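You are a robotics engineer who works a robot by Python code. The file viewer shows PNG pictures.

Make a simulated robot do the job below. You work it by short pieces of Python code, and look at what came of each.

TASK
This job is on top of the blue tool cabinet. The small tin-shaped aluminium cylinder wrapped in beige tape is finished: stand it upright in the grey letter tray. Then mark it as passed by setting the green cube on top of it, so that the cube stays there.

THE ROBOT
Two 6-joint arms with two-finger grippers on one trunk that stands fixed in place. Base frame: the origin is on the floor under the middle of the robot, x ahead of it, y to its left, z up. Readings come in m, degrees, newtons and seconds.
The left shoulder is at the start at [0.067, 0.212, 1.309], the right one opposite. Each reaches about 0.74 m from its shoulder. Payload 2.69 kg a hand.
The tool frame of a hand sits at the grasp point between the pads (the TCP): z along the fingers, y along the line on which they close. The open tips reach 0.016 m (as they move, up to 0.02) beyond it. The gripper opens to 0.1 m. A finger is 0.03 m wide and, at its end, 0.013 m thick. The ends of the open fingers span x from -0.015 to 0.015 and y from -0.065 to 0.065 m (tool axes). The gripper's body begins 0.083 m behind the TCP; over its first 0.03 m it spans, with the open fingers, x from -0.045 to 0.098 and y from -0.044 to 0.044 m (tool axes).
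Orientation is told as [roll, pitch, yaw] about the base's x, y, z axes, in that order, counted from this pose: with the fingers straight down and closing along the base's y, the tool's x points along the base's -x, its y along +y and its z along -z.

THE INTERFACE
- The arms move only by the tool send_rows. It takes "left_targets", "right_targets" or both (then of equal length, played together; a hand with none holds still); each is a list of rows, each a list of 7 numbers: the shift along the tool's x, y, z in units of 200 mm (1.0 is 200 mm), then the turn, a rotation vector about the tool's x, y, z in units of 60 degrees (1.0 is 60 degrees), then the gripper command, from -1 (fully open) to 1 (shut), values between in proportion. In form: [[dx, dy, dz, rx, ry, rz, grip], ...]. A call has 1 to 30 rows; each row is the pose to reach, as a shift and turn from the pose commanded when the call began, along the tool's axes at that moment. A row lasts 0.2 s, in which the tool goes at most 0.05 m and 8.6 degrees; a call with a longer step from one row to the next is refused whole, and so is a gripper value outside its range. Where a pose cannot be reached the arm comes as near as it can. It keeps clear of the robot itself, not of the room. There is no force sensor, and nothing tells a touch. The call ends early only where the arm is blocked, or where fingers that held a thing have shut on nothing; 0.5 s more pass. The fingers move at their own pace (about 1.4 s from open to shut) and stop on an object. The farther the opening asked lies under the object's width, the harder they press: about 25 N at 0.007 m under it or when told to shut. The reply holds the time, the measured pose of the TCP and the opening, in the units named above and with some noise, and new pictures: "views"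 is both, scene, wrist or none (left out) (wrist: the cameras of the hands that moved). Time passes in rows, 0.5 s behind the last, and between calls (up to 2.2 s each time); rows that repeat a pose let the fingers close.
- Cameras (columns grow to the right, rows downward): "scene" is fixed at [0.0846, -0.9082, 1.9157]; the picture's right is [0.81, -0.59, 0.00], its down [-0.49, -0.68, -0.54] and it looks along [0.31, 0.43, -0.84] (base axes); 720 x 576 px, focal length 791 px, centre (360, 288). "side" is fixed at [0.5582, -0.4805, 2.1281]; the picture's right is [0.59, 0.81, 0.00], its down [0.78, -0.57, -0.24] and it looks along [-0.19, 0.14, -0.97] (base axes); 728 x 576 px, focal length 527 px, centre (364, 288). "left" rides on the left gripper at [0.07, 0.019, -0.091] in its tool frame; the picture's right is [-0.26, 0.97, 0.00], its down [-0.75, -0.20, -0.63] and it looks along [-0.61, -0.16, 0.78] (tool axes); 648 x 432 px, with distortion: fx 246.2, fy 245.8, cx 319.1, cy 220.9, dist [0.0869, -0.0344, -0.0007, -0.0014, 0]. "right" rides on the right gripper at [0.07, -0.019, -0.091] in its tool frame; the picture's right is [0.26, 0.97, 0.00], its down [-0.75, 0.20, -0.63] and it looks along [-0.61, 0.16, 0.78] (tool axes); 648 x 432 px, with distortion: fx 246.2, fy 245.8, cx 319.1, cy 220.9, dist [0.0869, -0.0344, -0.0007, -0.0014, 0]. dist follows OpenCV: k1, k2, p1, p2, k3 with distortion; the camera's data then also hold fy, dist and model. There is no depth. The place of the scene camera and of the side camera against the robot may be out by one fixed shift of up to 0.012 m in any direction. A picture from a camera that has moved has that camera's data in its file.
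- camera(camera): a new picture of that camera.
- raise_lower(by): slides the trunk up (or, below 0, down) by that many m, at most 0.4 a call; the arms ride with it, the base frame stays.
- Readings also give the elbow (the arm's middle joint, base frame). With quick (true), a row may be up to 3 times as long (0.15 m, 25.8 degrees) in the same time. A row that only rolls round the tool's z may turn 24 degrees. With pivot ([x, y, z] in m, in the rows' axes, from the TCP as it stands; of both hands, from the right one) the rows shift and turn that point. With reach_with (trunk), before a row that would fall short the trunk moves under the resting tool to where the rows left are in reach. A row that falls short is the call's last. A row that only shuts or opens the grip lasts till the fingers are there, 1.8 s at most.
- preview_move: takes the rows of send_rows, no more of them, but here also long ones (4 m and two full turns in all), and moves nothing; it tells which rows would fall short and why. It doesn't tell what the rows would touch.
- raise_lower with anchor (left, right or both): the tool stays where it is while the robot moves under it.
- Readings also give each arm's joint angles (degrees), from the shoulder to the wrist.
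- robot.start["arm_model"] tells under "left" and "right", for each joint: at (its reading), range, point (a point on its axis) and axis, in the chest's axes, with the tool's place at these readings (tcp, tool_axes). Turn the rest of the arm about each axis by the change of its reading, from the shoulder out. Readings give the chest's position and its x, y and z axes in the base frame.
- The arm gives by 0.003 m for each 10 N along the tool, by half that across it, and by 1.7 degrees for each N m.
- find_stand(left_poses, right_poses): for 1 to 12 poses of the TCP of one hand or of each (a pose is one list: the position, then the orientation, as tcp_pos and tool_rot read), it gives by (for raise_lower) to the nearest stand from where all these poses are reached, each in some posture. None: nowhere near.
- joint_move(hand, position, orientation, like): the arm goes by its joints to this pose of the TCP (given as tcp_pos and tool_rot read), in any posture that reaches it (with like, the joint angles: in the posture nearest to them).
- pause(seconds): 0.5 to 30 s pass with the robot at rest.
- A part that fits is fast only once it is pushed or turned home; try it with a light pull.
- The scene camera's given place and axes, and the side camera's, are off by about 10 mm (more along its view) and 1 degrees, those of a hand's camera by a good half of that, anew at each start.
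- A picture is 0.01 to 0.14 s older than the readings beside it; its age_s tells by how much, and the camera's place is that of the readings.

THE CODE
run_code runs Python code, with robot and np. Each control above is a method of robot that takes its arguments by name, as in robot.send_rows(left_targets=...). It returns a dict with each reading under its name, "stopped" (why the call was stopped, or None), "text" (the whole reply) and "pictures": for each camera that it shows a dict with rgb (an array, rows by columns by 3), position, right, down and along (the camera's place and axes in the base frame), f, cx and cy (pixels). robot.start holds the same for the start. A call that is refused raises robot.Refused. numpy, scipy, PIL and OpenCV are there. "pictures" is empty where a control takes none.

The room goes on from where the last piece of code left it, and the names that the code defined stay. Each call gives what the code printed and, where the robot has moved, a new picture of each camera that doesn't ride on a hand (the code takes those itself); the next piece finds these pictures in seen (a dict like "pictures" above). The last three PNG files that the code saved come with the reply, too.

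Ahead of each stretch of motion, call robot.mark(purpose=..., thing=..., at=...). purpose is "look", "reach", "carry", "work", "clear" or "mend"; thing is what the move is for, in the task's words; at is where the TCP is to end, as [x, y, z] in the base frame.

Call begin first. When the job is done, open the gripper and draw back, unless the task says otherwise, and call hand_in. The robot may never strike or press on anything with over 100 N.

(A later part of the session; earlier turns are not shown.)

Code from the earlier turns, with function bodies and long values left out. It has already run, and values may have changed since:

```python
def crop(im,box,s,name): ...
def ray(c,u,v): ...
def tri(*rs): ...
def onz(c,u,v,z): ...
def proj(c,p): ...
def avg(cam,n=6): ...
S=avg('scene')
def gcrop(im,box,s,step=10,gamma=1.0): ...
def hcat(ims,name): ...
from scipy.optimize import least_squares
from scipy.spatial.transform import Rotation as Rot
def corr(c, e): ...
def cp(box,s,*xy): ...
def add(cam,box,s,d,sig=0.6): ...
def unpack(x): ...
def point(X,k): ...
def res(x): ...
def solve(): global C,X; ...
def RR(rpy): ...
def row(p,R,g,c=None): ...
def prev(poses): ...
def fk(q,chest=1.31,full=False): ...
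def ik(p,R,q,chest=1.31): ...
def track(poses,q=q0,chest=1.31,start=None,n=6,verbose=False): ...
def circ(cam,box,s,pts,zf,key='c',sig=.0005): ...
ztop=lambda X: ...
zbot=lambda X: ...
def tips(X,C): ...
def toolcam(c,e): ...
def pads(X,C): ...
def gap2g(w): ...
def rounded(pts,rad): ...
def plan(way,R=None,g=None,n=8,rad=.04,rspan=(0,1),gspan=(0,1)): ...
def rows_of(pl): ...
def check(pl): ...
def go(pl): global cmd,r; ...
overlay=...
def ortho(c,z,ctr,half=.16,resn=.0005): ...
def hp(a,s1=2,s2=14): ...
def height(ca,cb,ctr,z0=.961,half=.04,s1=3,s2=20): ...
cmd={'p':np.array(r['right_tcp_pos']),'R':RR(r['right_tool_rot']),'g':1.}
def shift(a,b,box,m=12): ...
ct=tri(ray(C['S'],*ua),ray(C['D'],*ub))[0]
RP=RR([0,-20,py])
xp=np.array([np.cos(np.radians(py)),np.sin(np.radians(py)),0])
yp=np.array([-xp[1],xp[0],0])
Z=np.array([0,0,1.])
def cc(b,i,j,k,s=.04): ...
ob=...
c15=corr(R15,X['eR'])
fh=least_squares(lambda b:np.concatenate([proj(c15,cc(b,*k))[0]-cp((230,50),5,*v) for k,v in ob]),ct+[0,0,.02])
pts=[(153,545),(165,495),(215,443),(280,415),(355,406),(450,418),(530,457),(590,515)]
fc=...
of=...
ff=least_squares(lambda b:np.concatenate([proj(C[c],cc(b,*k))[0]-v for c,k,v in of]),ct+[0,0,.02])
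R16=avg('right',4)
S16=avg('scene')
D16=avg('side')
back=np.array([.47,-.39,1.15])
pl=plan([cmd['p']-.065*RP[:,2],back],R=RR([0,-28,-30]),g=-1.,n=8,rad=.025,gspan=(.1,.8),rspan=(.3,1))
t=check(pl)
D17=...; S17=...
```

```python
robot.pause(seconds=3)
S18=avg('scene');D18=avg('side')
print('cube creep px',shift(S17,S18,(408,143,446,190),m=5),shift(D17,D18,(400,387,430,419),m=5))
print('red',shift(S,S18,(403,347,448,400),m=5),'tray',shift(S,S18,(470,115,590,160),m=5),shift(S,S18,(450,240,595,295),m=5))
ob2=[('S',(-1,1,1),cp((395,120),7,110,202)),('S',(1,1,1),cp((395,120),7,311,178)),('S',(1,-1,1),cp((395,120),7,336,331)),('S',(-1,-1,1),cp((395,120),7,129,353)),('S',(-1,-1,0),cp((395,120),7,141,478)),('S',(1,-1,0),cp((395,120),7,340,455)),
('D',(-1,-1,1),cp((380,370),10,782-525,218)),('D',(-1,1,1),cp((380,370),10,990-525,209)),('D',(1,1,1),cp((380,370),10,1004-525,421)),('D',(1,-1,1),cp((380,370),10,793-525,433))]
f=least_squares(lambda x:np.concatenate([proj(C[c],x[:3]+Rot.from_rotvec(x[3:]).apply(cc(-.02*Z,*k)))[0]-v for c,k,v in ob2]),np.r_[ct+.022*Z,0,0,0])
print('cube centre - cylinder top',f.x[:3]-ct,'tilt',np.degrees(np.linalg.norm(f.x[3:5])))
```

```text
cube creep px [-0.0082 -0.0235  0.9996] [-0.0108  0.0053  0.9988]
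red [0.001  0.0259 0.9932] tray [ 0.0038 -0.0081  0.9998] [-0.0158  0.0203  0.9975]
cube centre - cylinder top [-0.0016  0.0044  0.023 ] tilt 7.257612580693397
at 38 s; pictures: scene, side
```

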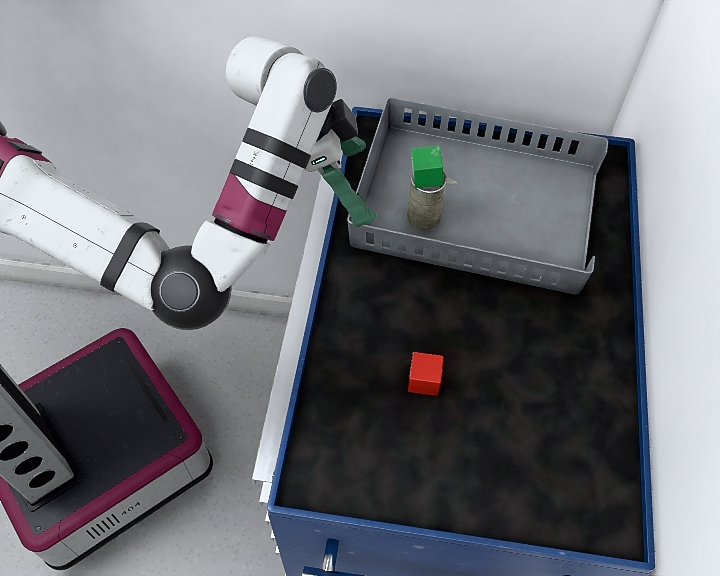

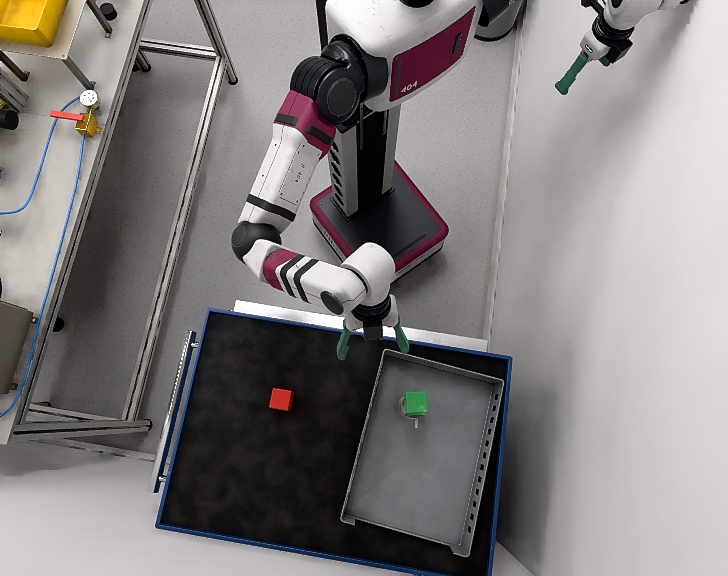

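Request:
hand_in()

```text
Handed in.
```

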